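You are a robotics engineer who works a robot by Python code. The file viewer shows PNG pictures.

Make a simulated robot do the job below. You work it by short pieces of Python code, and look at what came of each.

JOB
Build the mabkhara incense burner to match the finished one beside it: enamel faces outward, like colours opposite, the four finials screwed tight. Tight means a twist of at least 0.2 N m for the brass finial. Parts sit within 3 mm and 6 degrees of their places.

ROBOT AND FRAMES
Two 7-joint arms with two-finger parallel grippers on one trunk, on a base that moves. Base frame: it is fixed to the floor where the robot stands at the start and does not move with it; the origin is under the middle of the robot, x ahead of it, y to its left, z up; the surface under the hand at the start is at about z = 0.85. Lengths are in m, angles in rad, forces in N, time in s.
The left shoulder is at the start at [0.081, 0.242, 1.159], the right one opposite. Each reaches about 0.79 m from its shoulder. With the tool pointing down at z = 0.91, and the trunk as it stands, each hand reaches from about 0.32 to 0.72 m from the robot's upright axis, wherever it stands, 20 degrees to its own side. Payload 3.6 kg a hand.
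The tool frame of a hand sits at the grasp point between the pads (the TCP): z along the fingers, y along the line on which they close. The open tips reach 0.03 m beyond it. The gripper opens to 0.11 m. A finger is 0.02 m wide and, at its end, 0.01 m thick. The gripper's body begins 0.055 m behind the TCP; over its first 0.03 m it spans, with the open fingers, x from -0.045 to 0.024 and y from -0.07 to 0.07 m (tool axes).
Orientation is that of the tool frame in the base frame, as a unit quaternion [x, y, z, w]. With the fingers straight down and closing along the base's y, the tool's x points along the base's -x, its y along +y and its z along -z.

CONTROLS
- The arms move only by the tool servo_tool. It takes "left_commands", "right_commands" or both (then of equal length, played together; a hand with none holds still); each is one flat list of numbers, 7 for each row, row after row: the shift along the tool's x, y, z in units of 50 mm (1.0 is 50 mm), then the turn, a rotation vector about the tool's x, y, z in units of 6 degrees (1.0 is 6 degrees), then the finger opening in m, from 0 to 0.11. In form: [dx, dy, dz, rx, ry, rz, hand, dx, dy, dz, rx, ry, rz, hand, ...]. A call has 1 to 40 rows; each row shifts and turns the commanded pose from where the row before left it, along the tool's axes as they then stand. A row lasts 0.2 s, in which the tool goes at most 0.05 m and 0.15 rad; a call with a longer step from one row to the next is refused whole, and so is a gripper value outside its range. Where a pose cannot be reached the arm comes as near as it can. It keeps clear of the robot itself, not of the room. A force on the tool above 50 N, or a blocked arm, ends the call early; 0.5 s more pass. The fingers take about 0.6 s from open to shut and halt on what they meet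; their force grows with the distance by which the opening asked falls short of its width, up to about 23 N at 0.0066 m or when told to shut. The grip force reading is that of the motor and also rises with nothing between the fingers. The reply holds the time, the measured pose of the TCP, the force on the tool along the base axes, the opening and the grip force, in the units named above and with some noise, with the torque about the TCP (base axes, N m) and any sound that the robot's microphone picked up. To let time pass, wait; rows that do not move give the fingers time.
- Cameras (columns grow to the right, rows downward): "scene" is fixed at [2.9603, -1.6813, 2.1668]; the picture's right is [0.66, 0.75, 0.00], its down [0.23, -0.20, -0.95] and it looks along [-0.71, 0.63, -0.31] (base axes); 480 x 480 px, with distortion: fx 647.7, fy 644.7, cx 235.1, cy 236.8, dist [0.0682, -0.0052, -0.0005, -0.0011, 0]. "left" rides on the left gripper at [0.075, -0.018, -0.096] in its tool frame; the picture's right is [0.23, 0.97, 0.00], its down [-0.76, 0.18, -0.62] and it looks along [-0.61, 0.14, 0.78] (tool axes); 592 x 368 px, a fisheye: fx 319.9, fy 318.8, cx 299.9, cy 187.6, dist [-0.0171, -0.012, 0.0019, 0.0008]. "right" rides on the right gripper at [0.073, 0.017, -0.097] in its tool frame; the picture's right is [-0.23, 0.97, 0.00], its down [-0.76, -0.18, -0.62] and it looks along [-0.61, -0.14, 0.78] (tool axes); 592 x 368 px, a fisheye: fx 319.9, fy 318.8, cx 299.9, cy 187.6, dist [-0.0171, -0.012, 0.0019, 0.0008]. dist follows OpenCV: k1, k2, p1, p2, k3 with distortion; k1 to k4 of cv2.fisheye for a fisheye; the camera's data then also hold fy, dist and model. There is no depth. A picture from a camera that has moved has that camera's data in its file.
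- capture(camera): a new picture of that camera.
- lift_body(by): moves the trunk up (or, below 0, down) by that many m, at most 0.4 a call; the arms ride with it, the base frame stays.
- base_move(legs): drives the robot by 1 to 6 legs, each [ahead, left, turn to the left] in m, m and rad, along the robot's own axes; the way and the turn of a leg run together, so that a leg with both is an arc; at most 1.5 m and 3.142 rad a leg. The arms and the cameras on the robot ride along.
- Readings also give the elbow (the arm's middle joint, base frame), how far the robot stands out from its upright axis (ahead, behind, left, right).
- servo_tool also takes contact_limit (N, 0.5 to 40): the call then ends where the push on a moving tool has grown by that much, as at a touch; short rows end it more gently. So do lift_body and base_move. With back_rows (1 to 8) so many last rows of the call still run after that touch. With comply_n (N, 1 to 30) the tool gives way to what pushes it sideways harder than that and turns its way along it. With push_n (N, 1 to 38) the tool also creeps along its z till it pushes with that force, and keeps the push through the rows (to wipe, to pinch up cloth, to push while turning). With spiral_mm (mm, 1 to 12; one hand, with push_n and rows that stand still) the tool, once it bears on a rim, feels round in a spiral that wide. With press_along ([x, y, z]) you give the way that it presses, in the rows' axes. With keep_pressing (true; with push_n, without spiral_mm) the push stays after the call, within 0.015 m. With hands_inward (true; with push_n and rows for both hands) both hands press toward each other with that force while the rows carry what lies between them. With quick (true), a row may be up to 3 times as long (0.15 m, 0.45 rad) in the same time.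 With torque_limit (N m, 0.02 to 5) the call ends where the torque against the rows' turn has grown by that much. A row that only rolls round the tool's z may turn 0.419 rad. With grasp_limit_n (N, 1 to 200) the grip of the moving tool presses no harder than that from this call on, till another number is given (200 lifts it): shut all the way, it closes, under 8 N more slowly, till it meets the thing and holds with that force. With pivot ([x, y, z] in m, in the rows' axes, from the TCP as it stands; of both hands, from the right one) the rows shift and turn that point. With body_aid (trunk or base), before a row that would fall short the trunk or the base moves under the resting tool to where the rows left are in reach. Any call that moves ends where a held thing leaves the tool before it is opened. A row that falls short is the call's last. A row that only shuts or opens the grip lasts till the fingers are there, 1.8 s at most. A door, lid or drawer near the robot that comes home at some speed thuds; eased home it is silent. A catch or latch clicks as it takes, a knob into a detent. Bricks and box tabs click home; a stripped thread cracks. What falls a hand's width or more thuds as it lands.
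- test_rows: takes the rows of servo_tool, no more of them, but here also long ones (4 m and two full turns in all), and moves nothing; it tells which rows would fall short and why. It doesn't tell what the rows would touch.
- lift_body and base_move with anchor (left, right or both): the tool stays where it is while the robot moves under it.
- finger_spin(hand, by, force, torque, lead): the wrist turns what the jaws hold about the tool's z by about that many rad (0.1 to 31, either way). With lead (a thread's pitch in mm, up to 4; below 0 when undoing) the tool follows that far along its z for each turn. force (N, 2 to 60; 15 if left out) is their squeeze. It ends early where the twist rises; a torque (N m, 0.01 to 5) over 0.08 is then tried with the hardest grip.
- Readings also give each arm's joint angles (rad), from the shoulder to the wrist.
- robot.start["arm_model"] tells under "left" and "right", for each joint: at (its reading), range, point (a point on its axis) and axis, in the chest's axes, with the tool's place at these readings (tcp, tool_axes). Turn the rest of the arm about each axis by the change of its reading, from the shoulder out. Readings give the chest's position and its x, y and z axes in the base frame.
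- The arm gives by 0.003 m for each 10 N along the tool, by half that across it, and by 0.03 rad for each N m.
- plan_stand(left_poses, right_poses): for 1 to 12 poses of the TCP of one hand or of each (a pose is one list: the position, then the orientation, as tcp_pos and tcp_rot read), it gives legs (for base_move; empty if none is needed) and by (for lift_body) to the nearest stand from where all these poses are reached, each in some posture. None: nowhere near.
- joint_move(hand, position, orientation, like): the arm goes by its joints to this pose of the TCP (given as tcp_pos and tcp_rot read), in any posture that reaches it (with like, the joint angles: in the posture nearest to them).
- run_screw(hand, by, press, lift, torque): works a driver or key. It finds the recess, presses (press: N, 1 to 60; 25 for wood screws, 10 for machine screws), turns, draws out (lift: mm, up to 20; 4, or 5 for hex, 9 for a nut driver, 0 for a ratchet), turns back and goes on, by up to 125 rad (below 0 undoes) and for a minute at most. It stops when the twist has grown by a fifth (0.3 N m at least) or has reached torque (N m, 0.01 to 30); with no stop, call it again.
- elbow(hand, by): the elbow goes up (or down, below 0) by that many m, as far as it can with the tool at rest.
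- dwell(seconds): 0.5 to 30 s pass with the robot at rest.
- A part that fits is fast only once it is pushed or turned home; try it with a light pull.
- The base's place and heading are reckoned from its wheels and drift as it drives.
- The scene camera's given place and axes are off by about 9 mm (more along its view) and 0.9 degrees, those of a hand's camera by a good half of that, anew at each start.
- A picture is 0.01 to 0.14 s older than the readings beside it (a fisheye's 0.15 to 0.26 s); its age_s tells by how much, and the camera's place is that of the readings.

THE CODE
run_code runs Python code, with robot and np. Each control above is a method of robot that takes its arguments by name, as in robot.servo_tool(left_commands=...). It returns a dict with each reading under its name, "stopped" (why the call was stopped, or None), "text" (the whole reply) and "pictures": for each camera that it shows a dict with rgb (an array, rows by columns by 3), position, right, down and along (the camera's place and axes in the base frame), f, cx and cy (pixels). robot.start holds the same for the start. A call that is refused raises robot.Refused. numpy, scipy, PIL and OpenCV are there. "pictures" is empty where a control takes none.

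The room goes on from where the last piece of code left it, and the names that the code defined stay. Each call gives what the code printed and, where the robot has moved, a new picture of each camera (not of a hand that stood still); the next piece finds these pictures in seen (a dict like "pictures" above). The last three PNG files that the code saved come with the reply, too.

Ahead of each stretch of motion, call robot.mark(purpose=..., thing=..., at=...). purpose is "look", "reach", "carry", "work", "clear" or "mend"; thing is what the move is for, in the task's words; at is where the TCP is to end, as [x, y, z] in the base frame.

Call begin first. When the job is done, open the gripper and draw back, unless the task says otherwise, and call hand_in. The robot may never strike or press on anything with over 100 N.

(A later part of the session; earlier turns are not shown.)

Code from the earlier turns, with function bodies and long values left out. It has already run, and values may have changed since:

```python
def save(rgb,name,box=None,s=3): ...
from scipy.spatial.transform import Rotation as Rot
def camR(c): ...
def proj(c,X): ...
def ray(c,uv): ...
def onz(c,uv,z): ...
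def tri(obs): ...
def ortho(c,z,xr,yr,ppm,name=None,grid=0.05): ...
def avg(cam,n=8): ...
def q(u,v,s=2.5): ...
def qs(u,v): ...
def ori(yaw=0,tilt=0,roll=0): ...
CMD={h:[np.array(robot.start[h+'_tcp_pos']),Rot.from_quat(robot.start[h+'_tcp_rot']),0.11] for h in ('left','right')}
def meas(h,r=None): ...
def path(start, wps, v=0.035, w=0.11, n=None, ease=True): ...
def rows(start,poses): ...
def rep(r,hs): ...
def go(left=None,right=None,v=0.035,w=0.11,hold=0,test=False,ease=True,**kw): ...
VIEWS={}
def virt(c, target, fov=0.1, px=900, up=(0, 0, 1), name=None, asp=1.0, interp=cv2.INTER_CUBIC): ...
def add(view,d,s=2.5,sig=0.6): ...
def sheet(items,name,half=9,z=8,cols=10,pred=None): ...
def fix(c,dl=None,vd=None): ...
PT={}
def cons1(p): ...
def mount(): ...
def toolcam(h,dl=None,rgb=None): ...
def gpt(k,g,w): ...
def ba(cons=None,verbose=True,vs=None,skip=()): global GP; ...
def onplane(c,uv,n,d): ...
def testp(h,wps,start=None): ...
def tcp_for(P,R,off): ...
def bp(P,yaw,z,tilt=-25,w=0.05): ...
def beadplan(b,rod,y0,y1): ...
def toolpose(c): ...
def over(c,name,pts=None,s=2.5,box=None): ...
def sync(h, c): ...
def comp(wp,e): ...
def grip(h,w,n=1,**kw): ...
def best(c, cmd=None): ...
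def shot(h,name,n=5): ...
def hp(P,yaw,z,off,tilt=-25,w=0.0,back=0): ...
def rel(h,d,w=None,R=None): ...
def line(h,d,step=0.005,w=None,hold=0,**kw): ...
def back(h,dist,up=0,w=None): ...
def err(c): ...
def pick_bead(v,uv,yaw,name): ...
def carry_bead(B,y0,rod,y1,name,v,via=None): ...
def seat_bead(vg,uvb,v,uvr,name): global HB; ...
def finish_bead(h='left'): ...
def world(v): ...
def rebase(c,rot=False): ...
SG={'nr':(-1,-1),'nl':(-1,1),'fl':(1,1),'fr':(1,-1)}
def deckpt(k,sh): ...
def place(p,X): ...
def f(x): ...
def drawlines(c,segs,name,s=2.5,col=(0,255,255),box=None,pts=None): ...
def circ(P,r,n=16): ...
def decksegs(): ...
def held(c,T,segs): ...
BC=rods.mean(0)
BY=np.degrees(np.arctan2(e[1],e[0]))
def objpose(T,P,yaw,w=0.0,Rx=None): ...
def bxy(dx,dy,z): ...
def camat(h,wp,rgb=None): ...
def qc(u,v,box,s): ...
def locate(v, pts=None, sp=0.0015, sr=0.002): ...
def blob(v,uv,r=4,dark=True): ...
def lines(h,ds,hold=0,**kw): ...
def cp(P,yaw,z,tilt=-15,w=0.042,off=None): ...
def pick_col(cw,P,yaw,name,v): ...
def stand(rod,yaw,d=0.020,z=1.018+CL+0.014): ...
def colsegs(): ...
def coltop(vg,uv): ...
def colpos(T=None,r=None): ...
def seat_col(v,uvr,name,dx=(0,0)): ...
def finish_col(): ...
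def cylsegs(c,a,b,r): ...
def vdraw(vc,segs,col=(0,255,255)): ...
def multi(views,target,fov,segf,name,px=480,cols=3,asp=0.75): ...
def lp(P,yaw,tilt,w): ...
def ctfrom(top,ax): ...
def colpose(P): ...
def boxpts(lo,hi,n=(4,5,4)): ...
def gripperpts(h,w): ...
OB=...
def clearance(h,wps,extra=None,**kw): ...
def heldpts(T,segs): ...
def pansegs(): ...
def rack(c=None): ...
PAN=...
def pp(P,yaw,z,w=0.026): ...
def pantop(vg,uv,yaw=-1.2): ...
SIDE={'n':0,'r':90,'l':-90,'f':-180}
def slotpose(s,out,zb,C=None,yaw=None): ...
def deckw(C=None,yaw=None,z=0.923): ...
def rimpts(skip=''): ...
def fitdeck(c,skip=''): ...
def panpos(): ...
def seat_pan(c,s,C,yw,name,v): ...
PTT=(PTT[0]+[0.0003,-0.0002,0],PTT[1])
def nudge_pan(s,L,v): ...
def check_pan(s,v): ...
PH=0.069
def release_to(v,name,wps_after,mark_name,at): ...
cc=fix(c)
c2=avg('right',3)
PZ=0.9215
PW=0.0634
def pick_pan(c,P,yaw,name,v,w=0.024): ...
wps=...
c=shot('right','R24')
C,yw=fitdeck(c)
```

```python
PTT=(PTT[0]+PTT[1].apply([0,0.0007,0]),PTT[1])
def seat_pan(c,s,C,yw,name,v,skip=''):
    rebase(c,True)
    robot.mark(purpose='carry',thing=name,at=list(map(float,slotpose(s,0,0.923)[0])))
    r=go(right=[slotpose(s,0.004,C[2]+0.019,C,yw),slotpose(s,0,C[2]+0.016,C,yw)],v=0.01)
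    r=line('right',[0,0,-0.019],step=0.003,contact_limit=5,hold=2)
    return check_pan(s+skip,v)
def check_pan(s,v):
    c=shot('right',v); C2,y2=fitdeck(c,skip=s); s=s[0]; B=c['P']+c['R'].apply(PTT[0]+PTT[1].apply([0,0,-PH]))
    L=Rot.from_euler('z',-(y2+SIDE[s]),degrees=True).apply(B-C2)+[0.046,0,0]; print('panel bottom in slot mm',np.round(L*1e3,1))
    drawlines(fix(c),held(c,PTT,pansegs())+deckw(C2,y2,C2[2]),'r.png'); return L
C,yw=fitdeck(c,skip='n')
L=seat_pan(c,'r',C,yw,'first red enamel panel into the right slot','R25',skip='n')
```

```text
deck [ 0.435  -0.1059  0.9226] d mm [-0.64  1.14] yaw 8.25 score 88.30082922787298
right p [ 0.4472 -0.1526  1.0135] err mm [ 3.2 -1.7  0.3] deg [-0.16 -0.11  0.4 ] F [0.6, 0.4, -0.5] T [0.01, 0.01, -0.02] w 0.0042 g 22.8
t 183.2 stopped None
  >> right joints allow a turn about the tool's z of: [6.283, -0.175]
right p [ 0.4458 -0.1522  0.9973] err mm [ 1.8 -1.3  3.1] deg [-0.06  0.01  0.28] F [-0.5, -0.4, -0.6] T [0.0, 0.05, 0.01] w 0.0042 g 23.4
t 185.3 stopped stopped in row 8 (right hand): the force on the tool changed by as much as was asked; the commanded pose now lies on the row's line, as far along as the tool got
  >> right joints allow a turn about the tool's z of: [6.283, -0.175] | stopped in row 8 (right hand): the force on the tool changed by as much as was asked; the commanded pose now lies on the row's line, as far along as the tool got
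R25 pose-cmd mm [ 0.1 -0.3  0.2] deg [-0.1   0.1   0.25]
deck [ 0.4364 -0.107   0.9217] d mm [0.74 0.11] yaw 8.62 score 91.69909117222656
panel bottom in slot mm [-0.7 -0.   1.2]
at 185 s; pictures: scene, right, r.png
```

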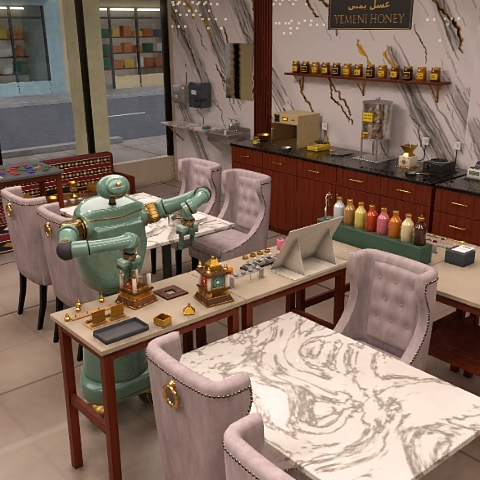

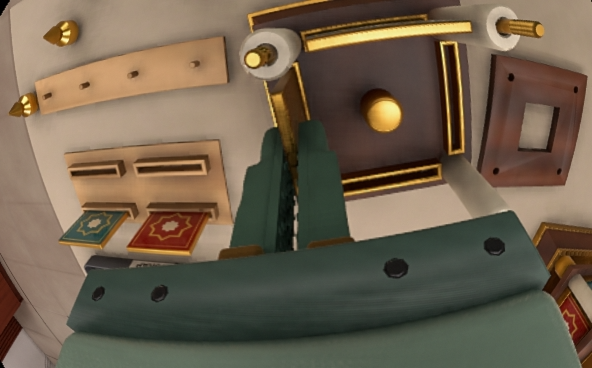

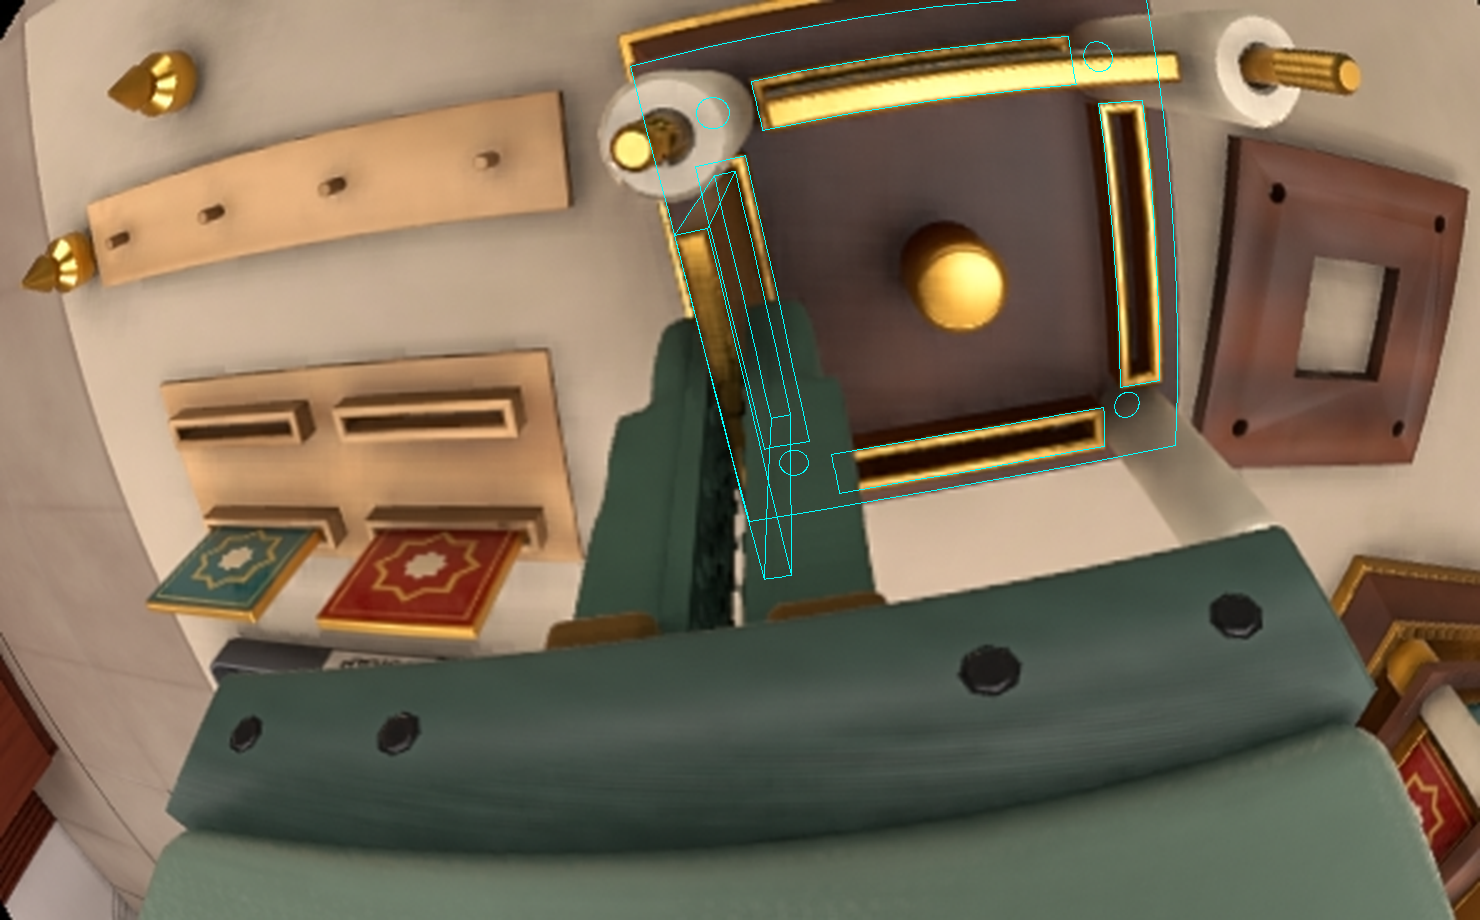

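```python
def release_to(v,name,wps_after,mark_name,at,hold=2):
    rebase(VIEWS[v]); CMD['right'][1]=Rot.concatenate([CMD['right'][1],VIEWS[v]['R']]).mean()
    robot.mark(purpose='clear',thing=name,at=list(map(float,CMD['right'][0]+[0,0,0.06])))
    r=grip('right',0.022)
    wps=[rel('right',[0,0,0.062])]+wps_after
    clearance('right',wps)
    r=go(right=wps,test=True)
    if 'short' in r['text']: return False
    robot.mark(purpose='reach',thing=mark_name,at=list(map(float,at)))
    r=go(right=wps,w=0.125,hold=hold); return True
del PAN['B']
ok=release_to('R25','first red enamel panel',[pp([0.48,-0.21],-35,1.055),pp([0.535,-0.27],-82,1.01),pp([0.546,-0.281],-91.4,0.968,0.028)],'second red enamel panel',pp([0.546,-0.281],-91.4,PZ)[0])
if ok:
    c=shot('right','R26'); drawlines(fix(c),rack(),'r.png',pts={k:PT[k] for k in PT if k[:2] in('rt','th','rk','st')})
```

```text
right p [ 0.4457 -0.1522  0.9973] err mm [-0.2  0.3 -0.2] deg [-0.01 -0.04  0.15] F [-0.4, 0.6, 0.4] T [0.01, -0.01, -0.02] w 0.0213 g 0.1
t 185.9 stopped None
  >> right joints allow a turn about the tool's z of: [6.283, -0.175]
burner [-39, -4, 8, 9, 9, 12, 18, 27, 39, 54, 72, 89, 100, 86, 'min', -38]
rack [104, 127, 136, 132, 124, 117, 112, 109, 103, 95, 85, 73, 57, 18, 'min', 17]
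model [222, 225, 228, 237, 255, 272, 282, 290, 303, 311, 313, 317, 324, 332, 'min', 222]
19 every row is in reach
right p [ 0.5472 -0.2803  0.9748] err mm [1.2 1.7 0.9] deg [-0.1   0.44  0.06] F [0.3, -0.8, -0.3] T [0.01, -0.03, 0.01] w 0.0286 g 0.1
t 190.1 stopped None
  >> right joints allow a turn about the tool's z of: [4.887, -1.571]
R26 pose-cmd mm [1.1 1.9 1. ] deg [-0.04  0.4   0.07]
at 190 s; pictures: scene, right, r.png
```

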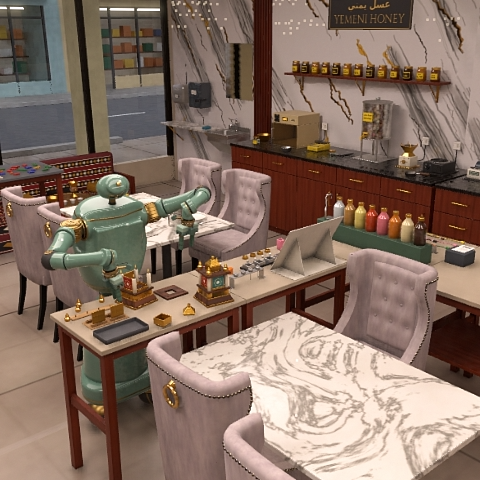

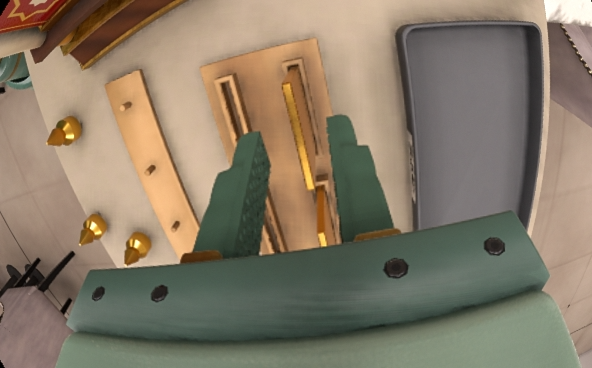

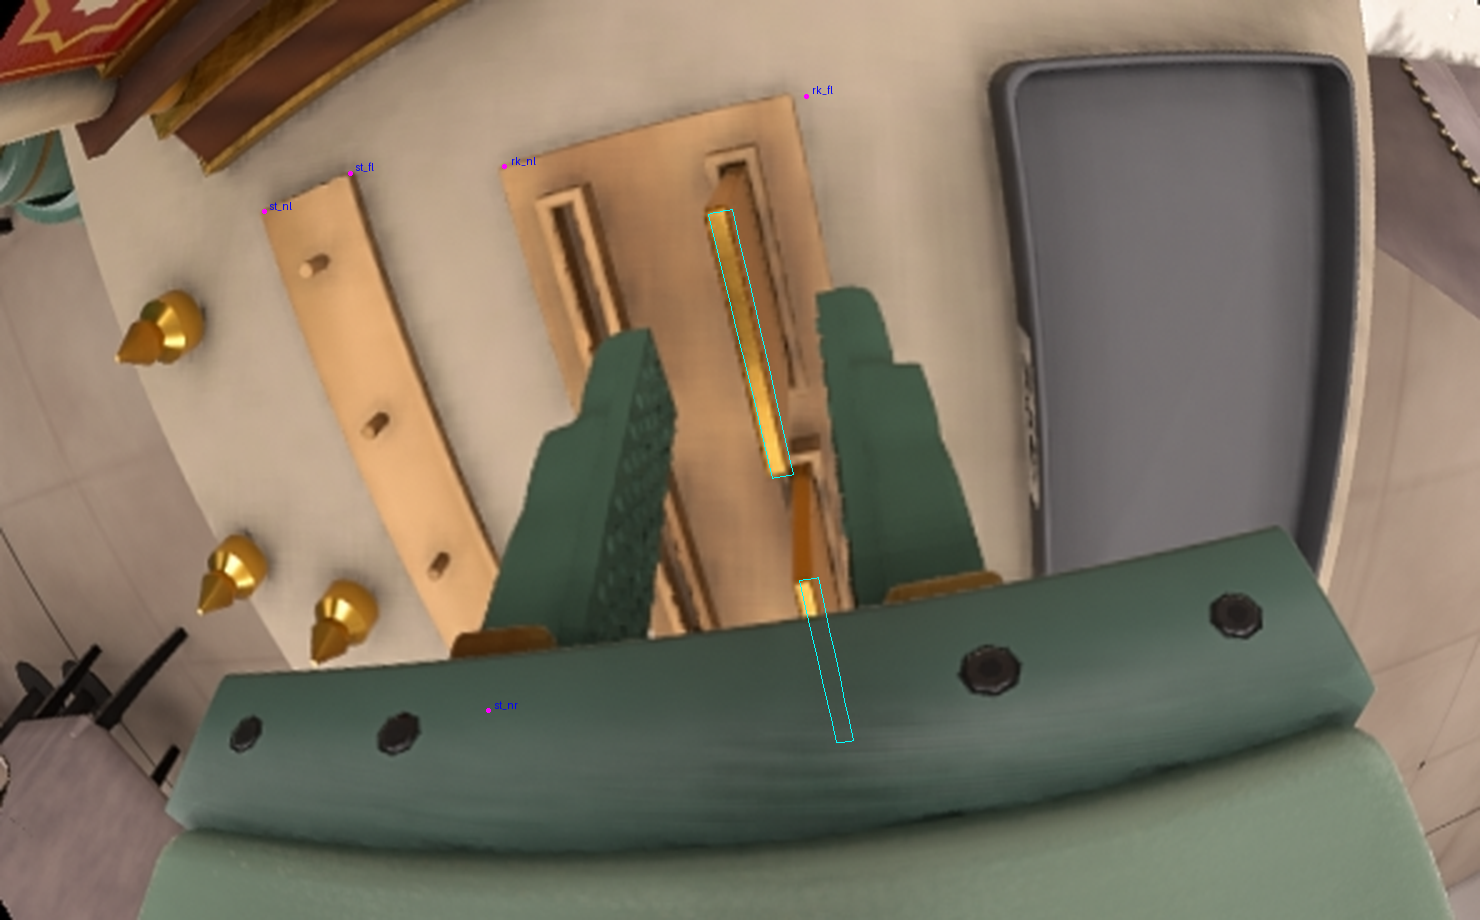

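```python
def obs_set(panels):
    O={'model':OB['model'],'deck':lambda:(bxy(0,0,0.892),BY,[0.065,0.065,0.042])}
    for k in SG:
        O['col_'+k]=(lambda k=k:(np.r_[PT['rt_'+k][:2],0.96],BY,[0.009,0.009,0.035]))
        O['rod_'+k]=(lambda k=k:(np.r_[PT['rt_'+k][:2],1.0],BY,[0.003,0.003,0.018]))
    for s in panels:
        a=np.radians(BY+SIDE[s]); O['pan_'+s]=(lambda a=a,s=s:([BC[0]-0.046*np.cos(a),BC[1]-0.046*np.sin(a),0.958],BY+SIDE[s],[0.003,0.032,0.035]))
    return O
def clear2(h,wps,O,extra=None,skip0=0):
    ps=path(CMD[h],wps,v=0.004,w=0.03,ease=False); out={}
    Xs=[]
    for p,R,w in ps[skip0:]:
        X=gripperpts(h,max(w,0.005)); X=X if extra is None else np.vstack([X,extra]); Xs.append(p+R.apply(X))
    Xs=np.array(Xs)
    for nm,f in O.items():
        C,yw,hs=f(); L=np.abs((Xs-C)@Rot.from_euler('z',yw,degrees=True).as_matrix())-hs
        d=(np.linalg.norm(np.maximum(L,0),axis=2)+np.minimum(L.max(2),0)).min(1); out[nm]=(int(d.min()*1e3),round(float(d.argmin()/len(d)),2))
    print({k:v for k,v in out.items() if v[0]<30})
def panpts(): return PTT[0]+PTT[1].apply(boxpts([-.0025,-PW/2,-PH],[.0025,PW/2,0],(2,12,8)))
c=VIEWS['R26']; cc=fix(c)
e1,e2=onz(cc,q(717,209),PZ),onz(cc,q(779,473),PZ); sl=onz(cc,q(731,150),0.863); print(e1,e2,sl)
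c=pick_pan(c,np.array([sl[0]-0.0007,(e1[1]+e2[1])/2-0.001]),-91.4,'second red enamel panel','R27',w=0.026)
wps=[rel('right',[0,0,0.04]),objpose(PTT,[0.55,-0.19,1.015],-8),objpose(PTT,[0.535,-0.06,1.022],-42),objpose(PTT,[0.475,-0.01,1.02],-72),slotpose('l',0.020,0.943)]
clear2('right',wps,obs_set('nr'),panpts())
r=go(right=wps,test=True)
```

```text
[ 0.546  -0.2507  0.9215] [ 0.5445 -0.3141  0.9215] [ 0.5464 -0.244   0.863 ]
right p [ 0.5446 -0.2853  0.9257] err mm [-1.1 -0.9 -1.7] deg [-0.11 -0.2  -0.  ] F [0.4, -0.1, 0.0] T [-0.02, -0.01, 0.01] w 0.0256 g 0.1
t 191.4 stopped None
  >> right joints allow a turn about the tool's z of: [4.887, -1.571]
right p [ 0.5457 -0.2845  0.926 ] err mm [ 0.  -0.1 -1.4] deg [-0.11 -0.2  -0.  ] F [-0.4, 0.5, -0.3] T [-0.05, -0.01, 0.01] w 0.0044 g 23.2
t 192.0 stopped None
  >> right joints allow a turn about the tool's z of: [4.887, -1.571]
R27 pose-cmd mm [-1.  -0.2 -1.2] deg [-0.03 -0.17  0.01]
{'deck': (9, 0.99), 'col_nl': (10, 0.99), 'rod_nl': (18, 0.99), 'col_fl': (0, 0.76), 'rod_fl': (9, 0.76)}
18 every row is in reach
at 192 s; pictures: scene, right
```

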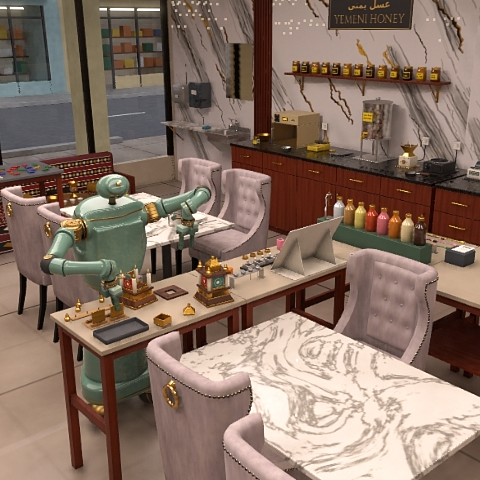

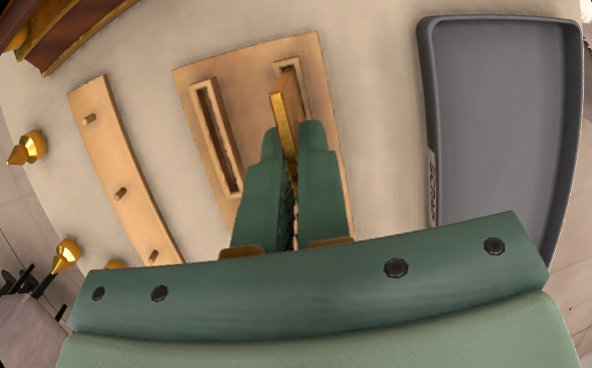

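```python
wps=[rel('right',[0,0,0.05]),objpose(PTT,[0.51,-0.20,1.095],-25),objpose(PTT,[0.445,-0.085,1.11],-68),slotpose('l',0.024,1.02),slotpose('l',0.020,0.943)]
clear2('right',wps,obs_set('nr'),panpts())
r=go(right=wps,test=True)
```

```text
{'deck': (9, 0.99), 'col_nl': (10, 0.99), 'rod_nl': (18, 0.99), 'col_fl': (9, 0.99), 'rod_fl': (17, 0.77), 'rod_fr': (16, 0.53)}
19 every row is in reach
at 192 s; pictures: scene
```

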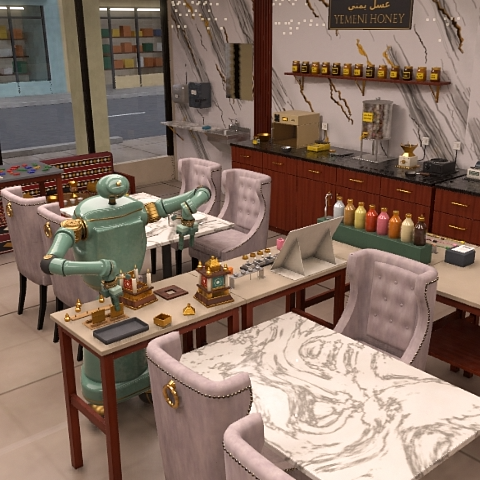

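```python
robot.mark(purpose='carry',thing='second red enamel panel into the left slot',at=list(map(float,slotpose('l',0,0.923)[0])))
r=go(right=wps,v=0.025,w=0.125,hold=3)
c=shot('right','R28'); C,yw=fitdeck(c,skip='nr')
drawlines(fix(c),held(c,PTT,pansegs())+deckw(C,yw,C[2]),'l.png')
drawlines(fix(c),held(c,PTT,pansegs())+deckw(C,yw,C[2]),'r.png',s=7,box=(255*7,30*7,375*7,180*7))
```

```text
right p [ 0.4229 -0.044   1.0171] err mm [-1.  -1.7 -0.5] deg [-0.04 -0.25  0.33] F [-0.3, -0.5, -2.0] T [0.0, -0.04, -0.02] w 0.0045 g 22.7
t 196.9 stopped None
  >> right joints allow a turn about the tool's z of: [2.618, -4.014]
R28 pose-cmd mm [-1.6 -1.2 -0.6] deg [-0.04 -0.35  0.28]
deck [ 0.4368 -0.1068  0.9229] d mm [1.2  0.29] yaw 8.59 score 74.5412006773535
at 197 s; pictures: scene, right, l.png, r.png
```

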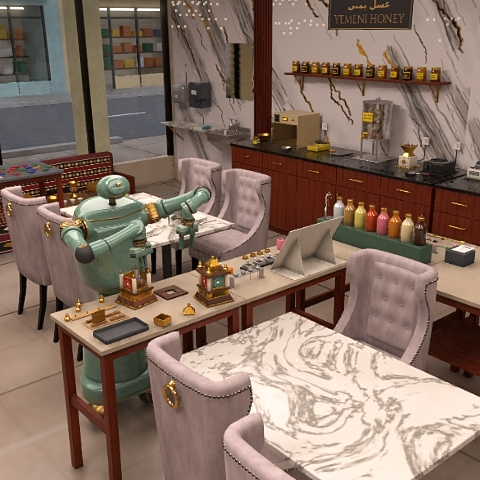

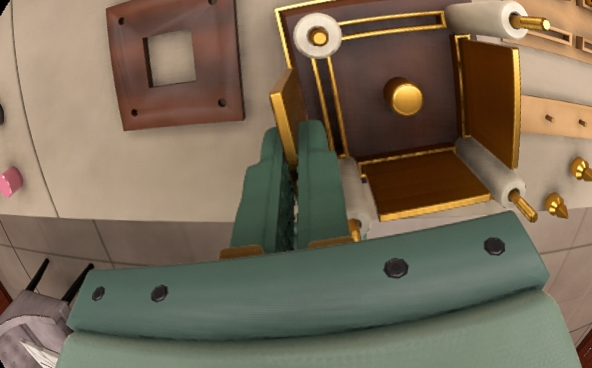

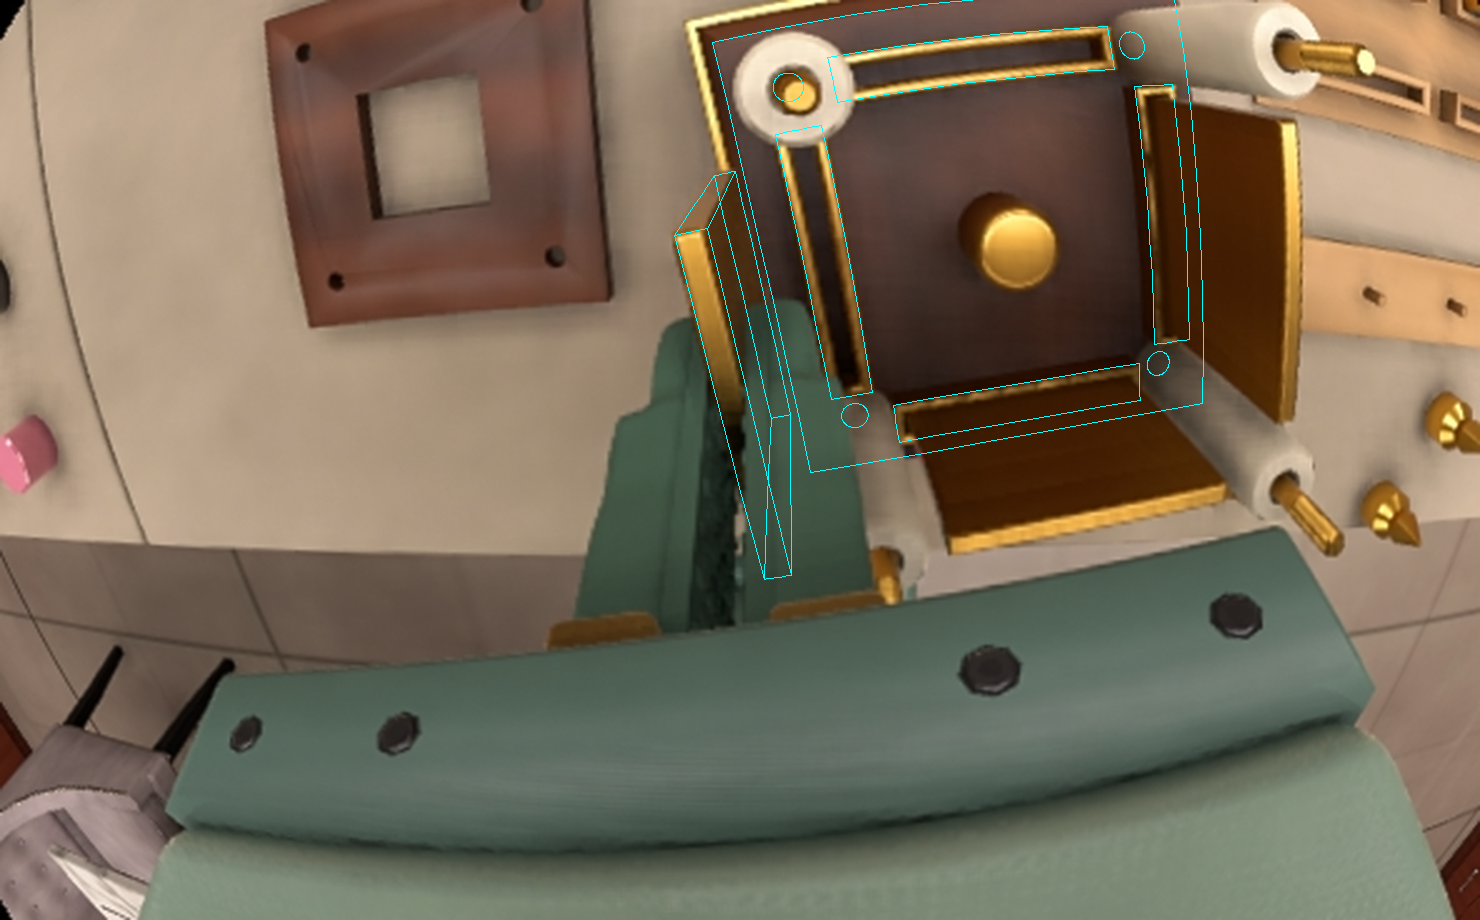

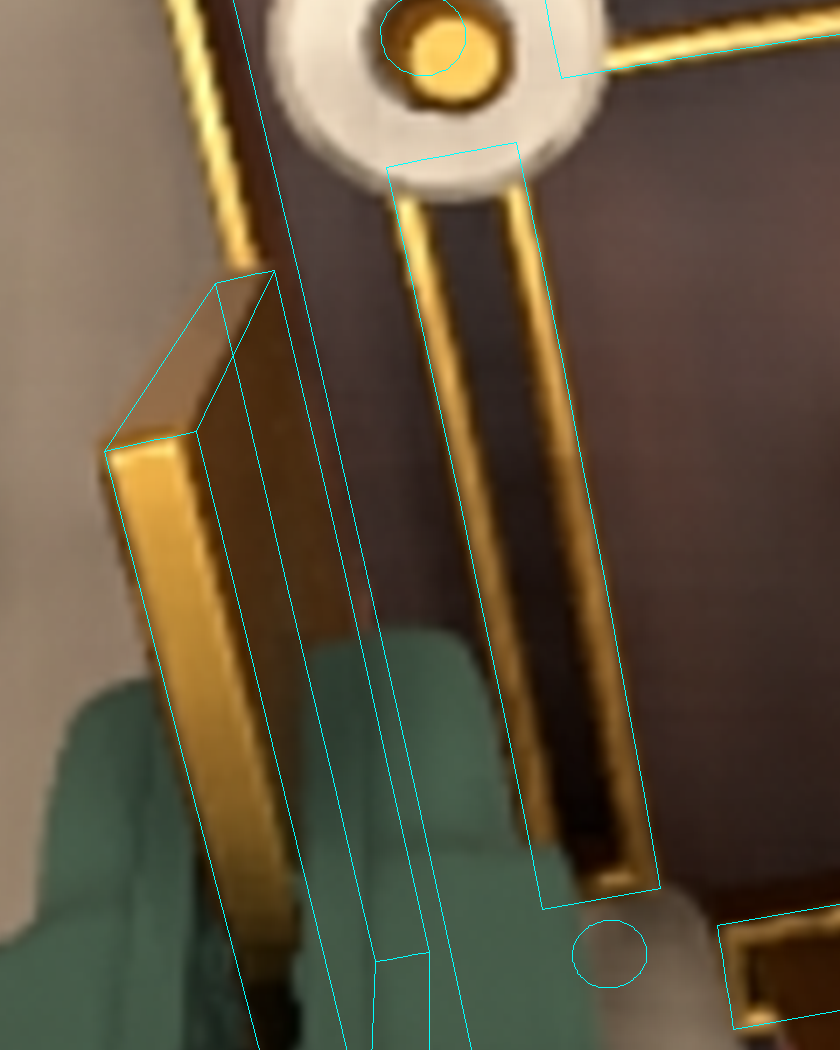

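```python
PTT0=PTT; PTT=(PTT[0]+PTT[1].apply([0,0,0.001]),PTT[1])
L=seat_pan(c,'l',C,yw,'second red enamel panel into the left slot','R29',skip='')
```

```text
right p [ 0.4263 -0.0627  1.0119] err mm [-1.3 -0.8 -0.6] deg [-0.3   0.08  0.02] F [0.5, 0.1, -0.2] T [0.0, 0.0, 0.04] w 0.0045 g 22.6
t 198.2 stopped None
  >> right joints allow a turn about the tool's z of: [2.618, -4.014]
right p [ 0.4279 -0.0627  0.9963] err mm [ 0.3 -0.8  2.8] deg [-0.31  0.2   0.02] F [-1.9, 0.5, 0.1] T [-0.02, 0.07, 0.0] w 0.0045 g 23.1
t 200.3 stopped stopped in row 8 (right hand): the force on the tool changed by as much as was asked; the commanded pose now lies on the row's line, as far along as the tool got
  >> right joints allow a turn about the tool's z of: [2.618, -4.014] | stopped in row 8 (right hand): the force on the tool changed by as much as was asked; the commanded pose now lies on the row's line, as far along as the tool got
R29 pose-cmd mm [ 0.1  1.2 -0.5] deg [-0.29  0.15 -0.08]
deck [ 0.4371 -0.1067  0.9224] d mm [1.43 0.33] yaw 8.43 score 46.893921920162995
panel bottom in slot mm [ 0.1 -0.2 -0.2]
at 200 s; pictures: scene, right, r.png
```

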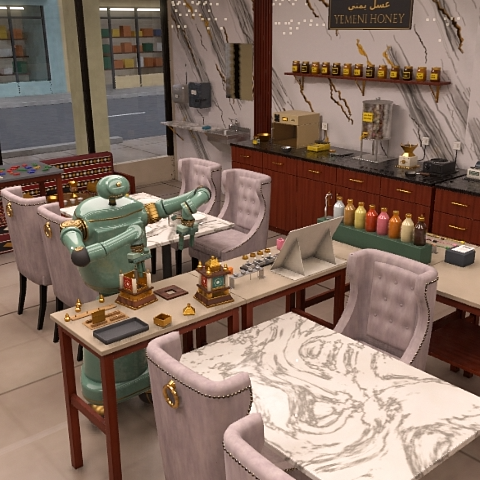

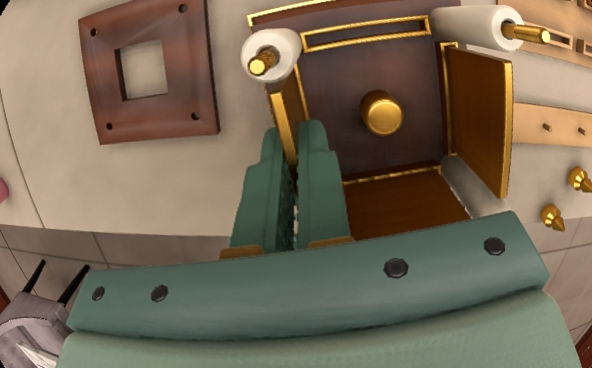

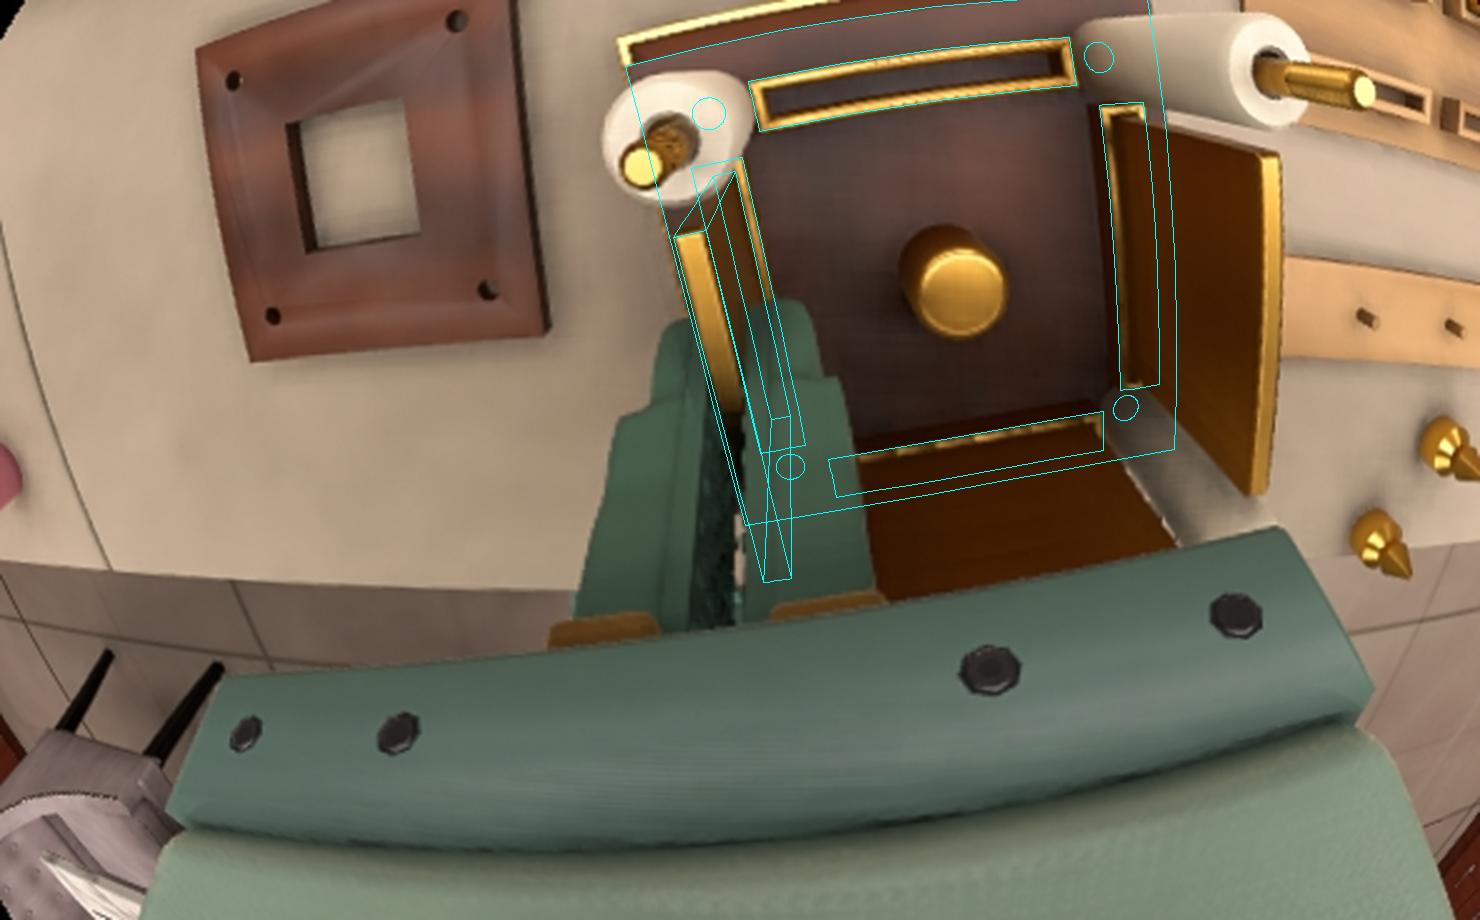

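```python
del PAN['C']; PTT=PTT0
ok=release_to('R29','second red enamel panel',[pp([0.47,-0.18],-140,1.065),pp([0.535,-0.355],-97,1.01),pp([0.544,-0.378],-91.4,0.968,0.028)],'second teal enamel panel',pp([0.544,-0.378],-91.4,PZ)[0])
if ok:
    c=shot('right','R30'); drawlines(fix(c),rack(),'r.png',pts={k:PT[k] for k in PT if k[:2] in('rt','th','rk','st')})
```

```text
right p [ 0.4278 -0.0627  0.9964] err mm [-0.2 -1.2  0.6] deg [-0.15  0.12 -0.05] F [-0.5, 0.2, -0.3] T [0.05, -0.01, 0.02] w 0.0215 g 0.1
t 200.9 stopped None
  >> right joints allow a turn about the tool's z of: [2.618, -4.014]
burner [-39, -7, 8, 14, 17, 19, 20, 31, 66, 97, 127, 160, 164, 162, 'min', -38]
rack [186, 199, 206, 190, 166, 143, 123, 113, 105, 96, 85, 69, 54, 18, 'min', 17]
model [191, 196, 199, 217, 238, 261, 288, 307, 335, 356, 377, 402, 414, 427, 'min', 191]
16 every row is in reach
right p [ 0.544  -0.3808  0.9754] err mm [ 0.  -1.8  1.5] deg [ 0.06 -0.06  0.18] F [-0.6, 0.5, 0.0] T [0.02, -0.01, 0.02] w 0.0276 g 0.0
t 204.9 stopped None
  >> right joints allow a turn about the tool's z of: [5.061, -1.222]
R30 pose-cmd mm [-0.4 -1.7  1. ] deg [ 0.08 -0.06  0.15]
at 205 s; pictures: scene, right, r.png
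```

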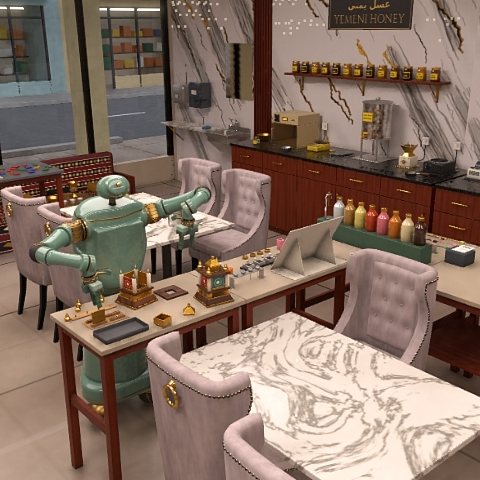

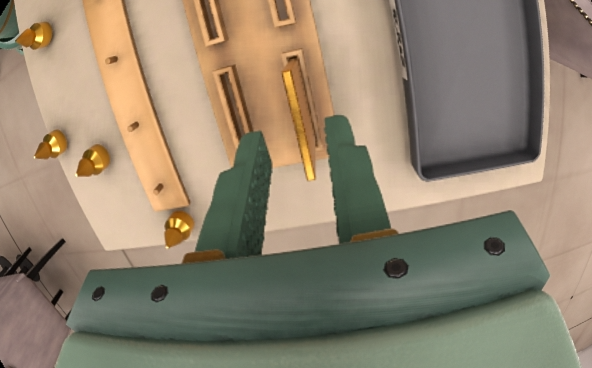

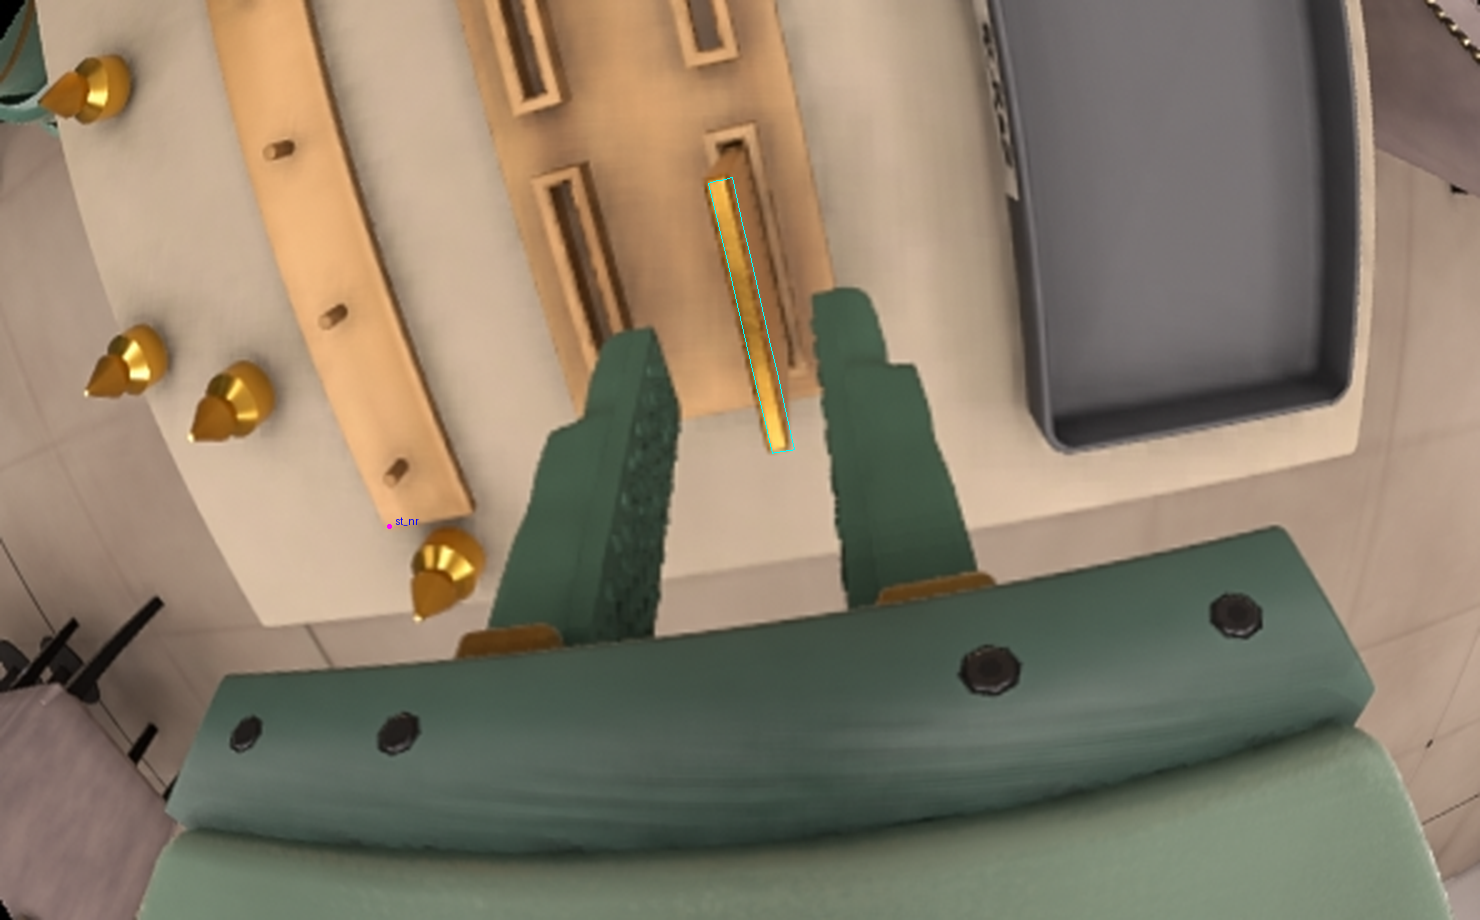

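```python
c=VIEWS['R30']; cc=fix(c)
e1,e2=onz(cc,q(718,179),PZ),onz(cc,q(779,450),PZ); sl=onz(cc,q(730,128),0.863); print(e1,e2,sl)
c=pick_pan(c,np.array([sl[0]-0.0007,(e1[1]+e2[1])/2-0.001]),-91.4,'second teal enamel panel','R31',w=0.026)
wps=[rel('right',[0,0,0.035]),objpose(PTT,[0.548,-0.31,1.0],-50),objpose(PTT,[0.545,-0.22,1.02],-110),objpose(PTT,[0.528,-0.125,1.018],-160),slotpose('f',0.020,0.943)]
clear2('right',wps,obs_set('nrl'),panpts())
r=go(right=wps,test=True)
```

```text
[ 0.5447 -0.345   0.9215] [ 0.5428 -0.4086  0.9215] [ 0.545  -0.3382  0.863 ]
right p [ 0.5444 -0.3779  0.9266] err mm [ 0.1  0.9 -0.8] deg [-0.02  0.07 -0.3 ] F [-0.3, -0.8, -0.2] T [0.0, -0.01, -0.01] w 0.0255 g 0.0
t 206.0 stopped None
  >> right joints allow a turn about the tool's z of: [5.061, -1.222]
right p [ 0.5445 -0.377   0.9274] err mm [ 0.2  1.8 -0. ] deg [ 0.06  0.15 -0.29] F [-2.1, 0.4, 0.3] T [0.05, 0.08, 0.01] w 0.0043 g 23.1
t 206.7 stopped None
  >> right joints allow a turn about the tool's z of: [5.061, -1.222]
R31 pose-cmd mm [ 0.2  2.1 -0.5] deg [ 0.1   0.19 -0.31]
{'deck': (9, 0.99), 'col_fl': (10, 0.99), 'rod_fl': (18, 0.99), 'col_fr': (10, 0.99), 'rod_fr': (18, 0.99)}
30 every row is in reach
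at 207 s; pictures: scene, right
```

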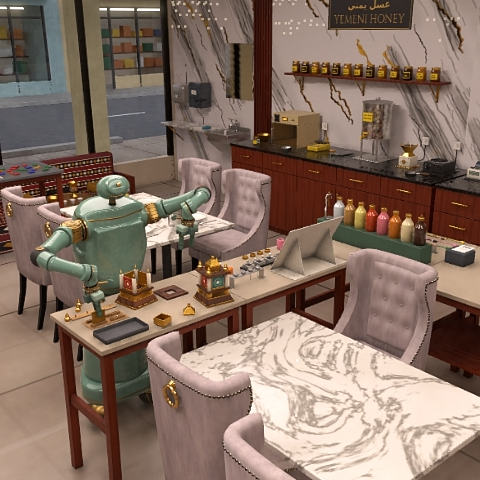

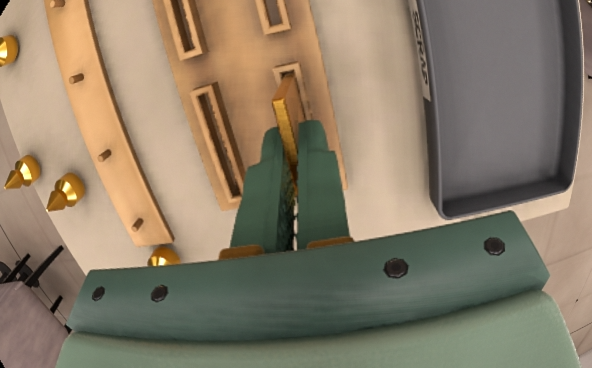

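```python
robot.mark(purpose='carry',thing='second teal enamel panel into the far slot',at=list(map(float,slotpose('f',0,0.923)[0])))
r=go(right=wps,v=0.028,w=0.13,hold=3)
c=shot('right','R32'); C,yw=fitdeck(c,skip='n')
drawlines(fix(c),held(c,PTT,pansegs())+deckw(C,yw,C[2]),'l.png')
drawlines(fix(c),held(c,PTT,pansegs())+deckw(C,yw,C[2]),'r.png',s=7,box=(255*7,30*7,375*7,180*7))
```

```text
right p [ 0.5012 -0.0936  1.0174] err mm [ 0.8  1.7 -0.2] deg [-0.26  0.06  0.11] F [0.7, 0.0, -0.4] T [-0.01, -0.02, 0.0] w 0.0043 g 22.9
t 212.5 stopped None
  >> right joints allow a turn about the tool's z of: [1.396, -5.061]
R32 pose-cmd mm [ 0.7  1.6 -1.1] deg [-0.33  0.08  0.1 ]
deck [ 0.4362 -0.1079  0.9232] d mm [ 0.52 -0.79] yaw 8.47 score 36.77028532796707
at 213 s; pictures: scene, right, l.png, r.png
```

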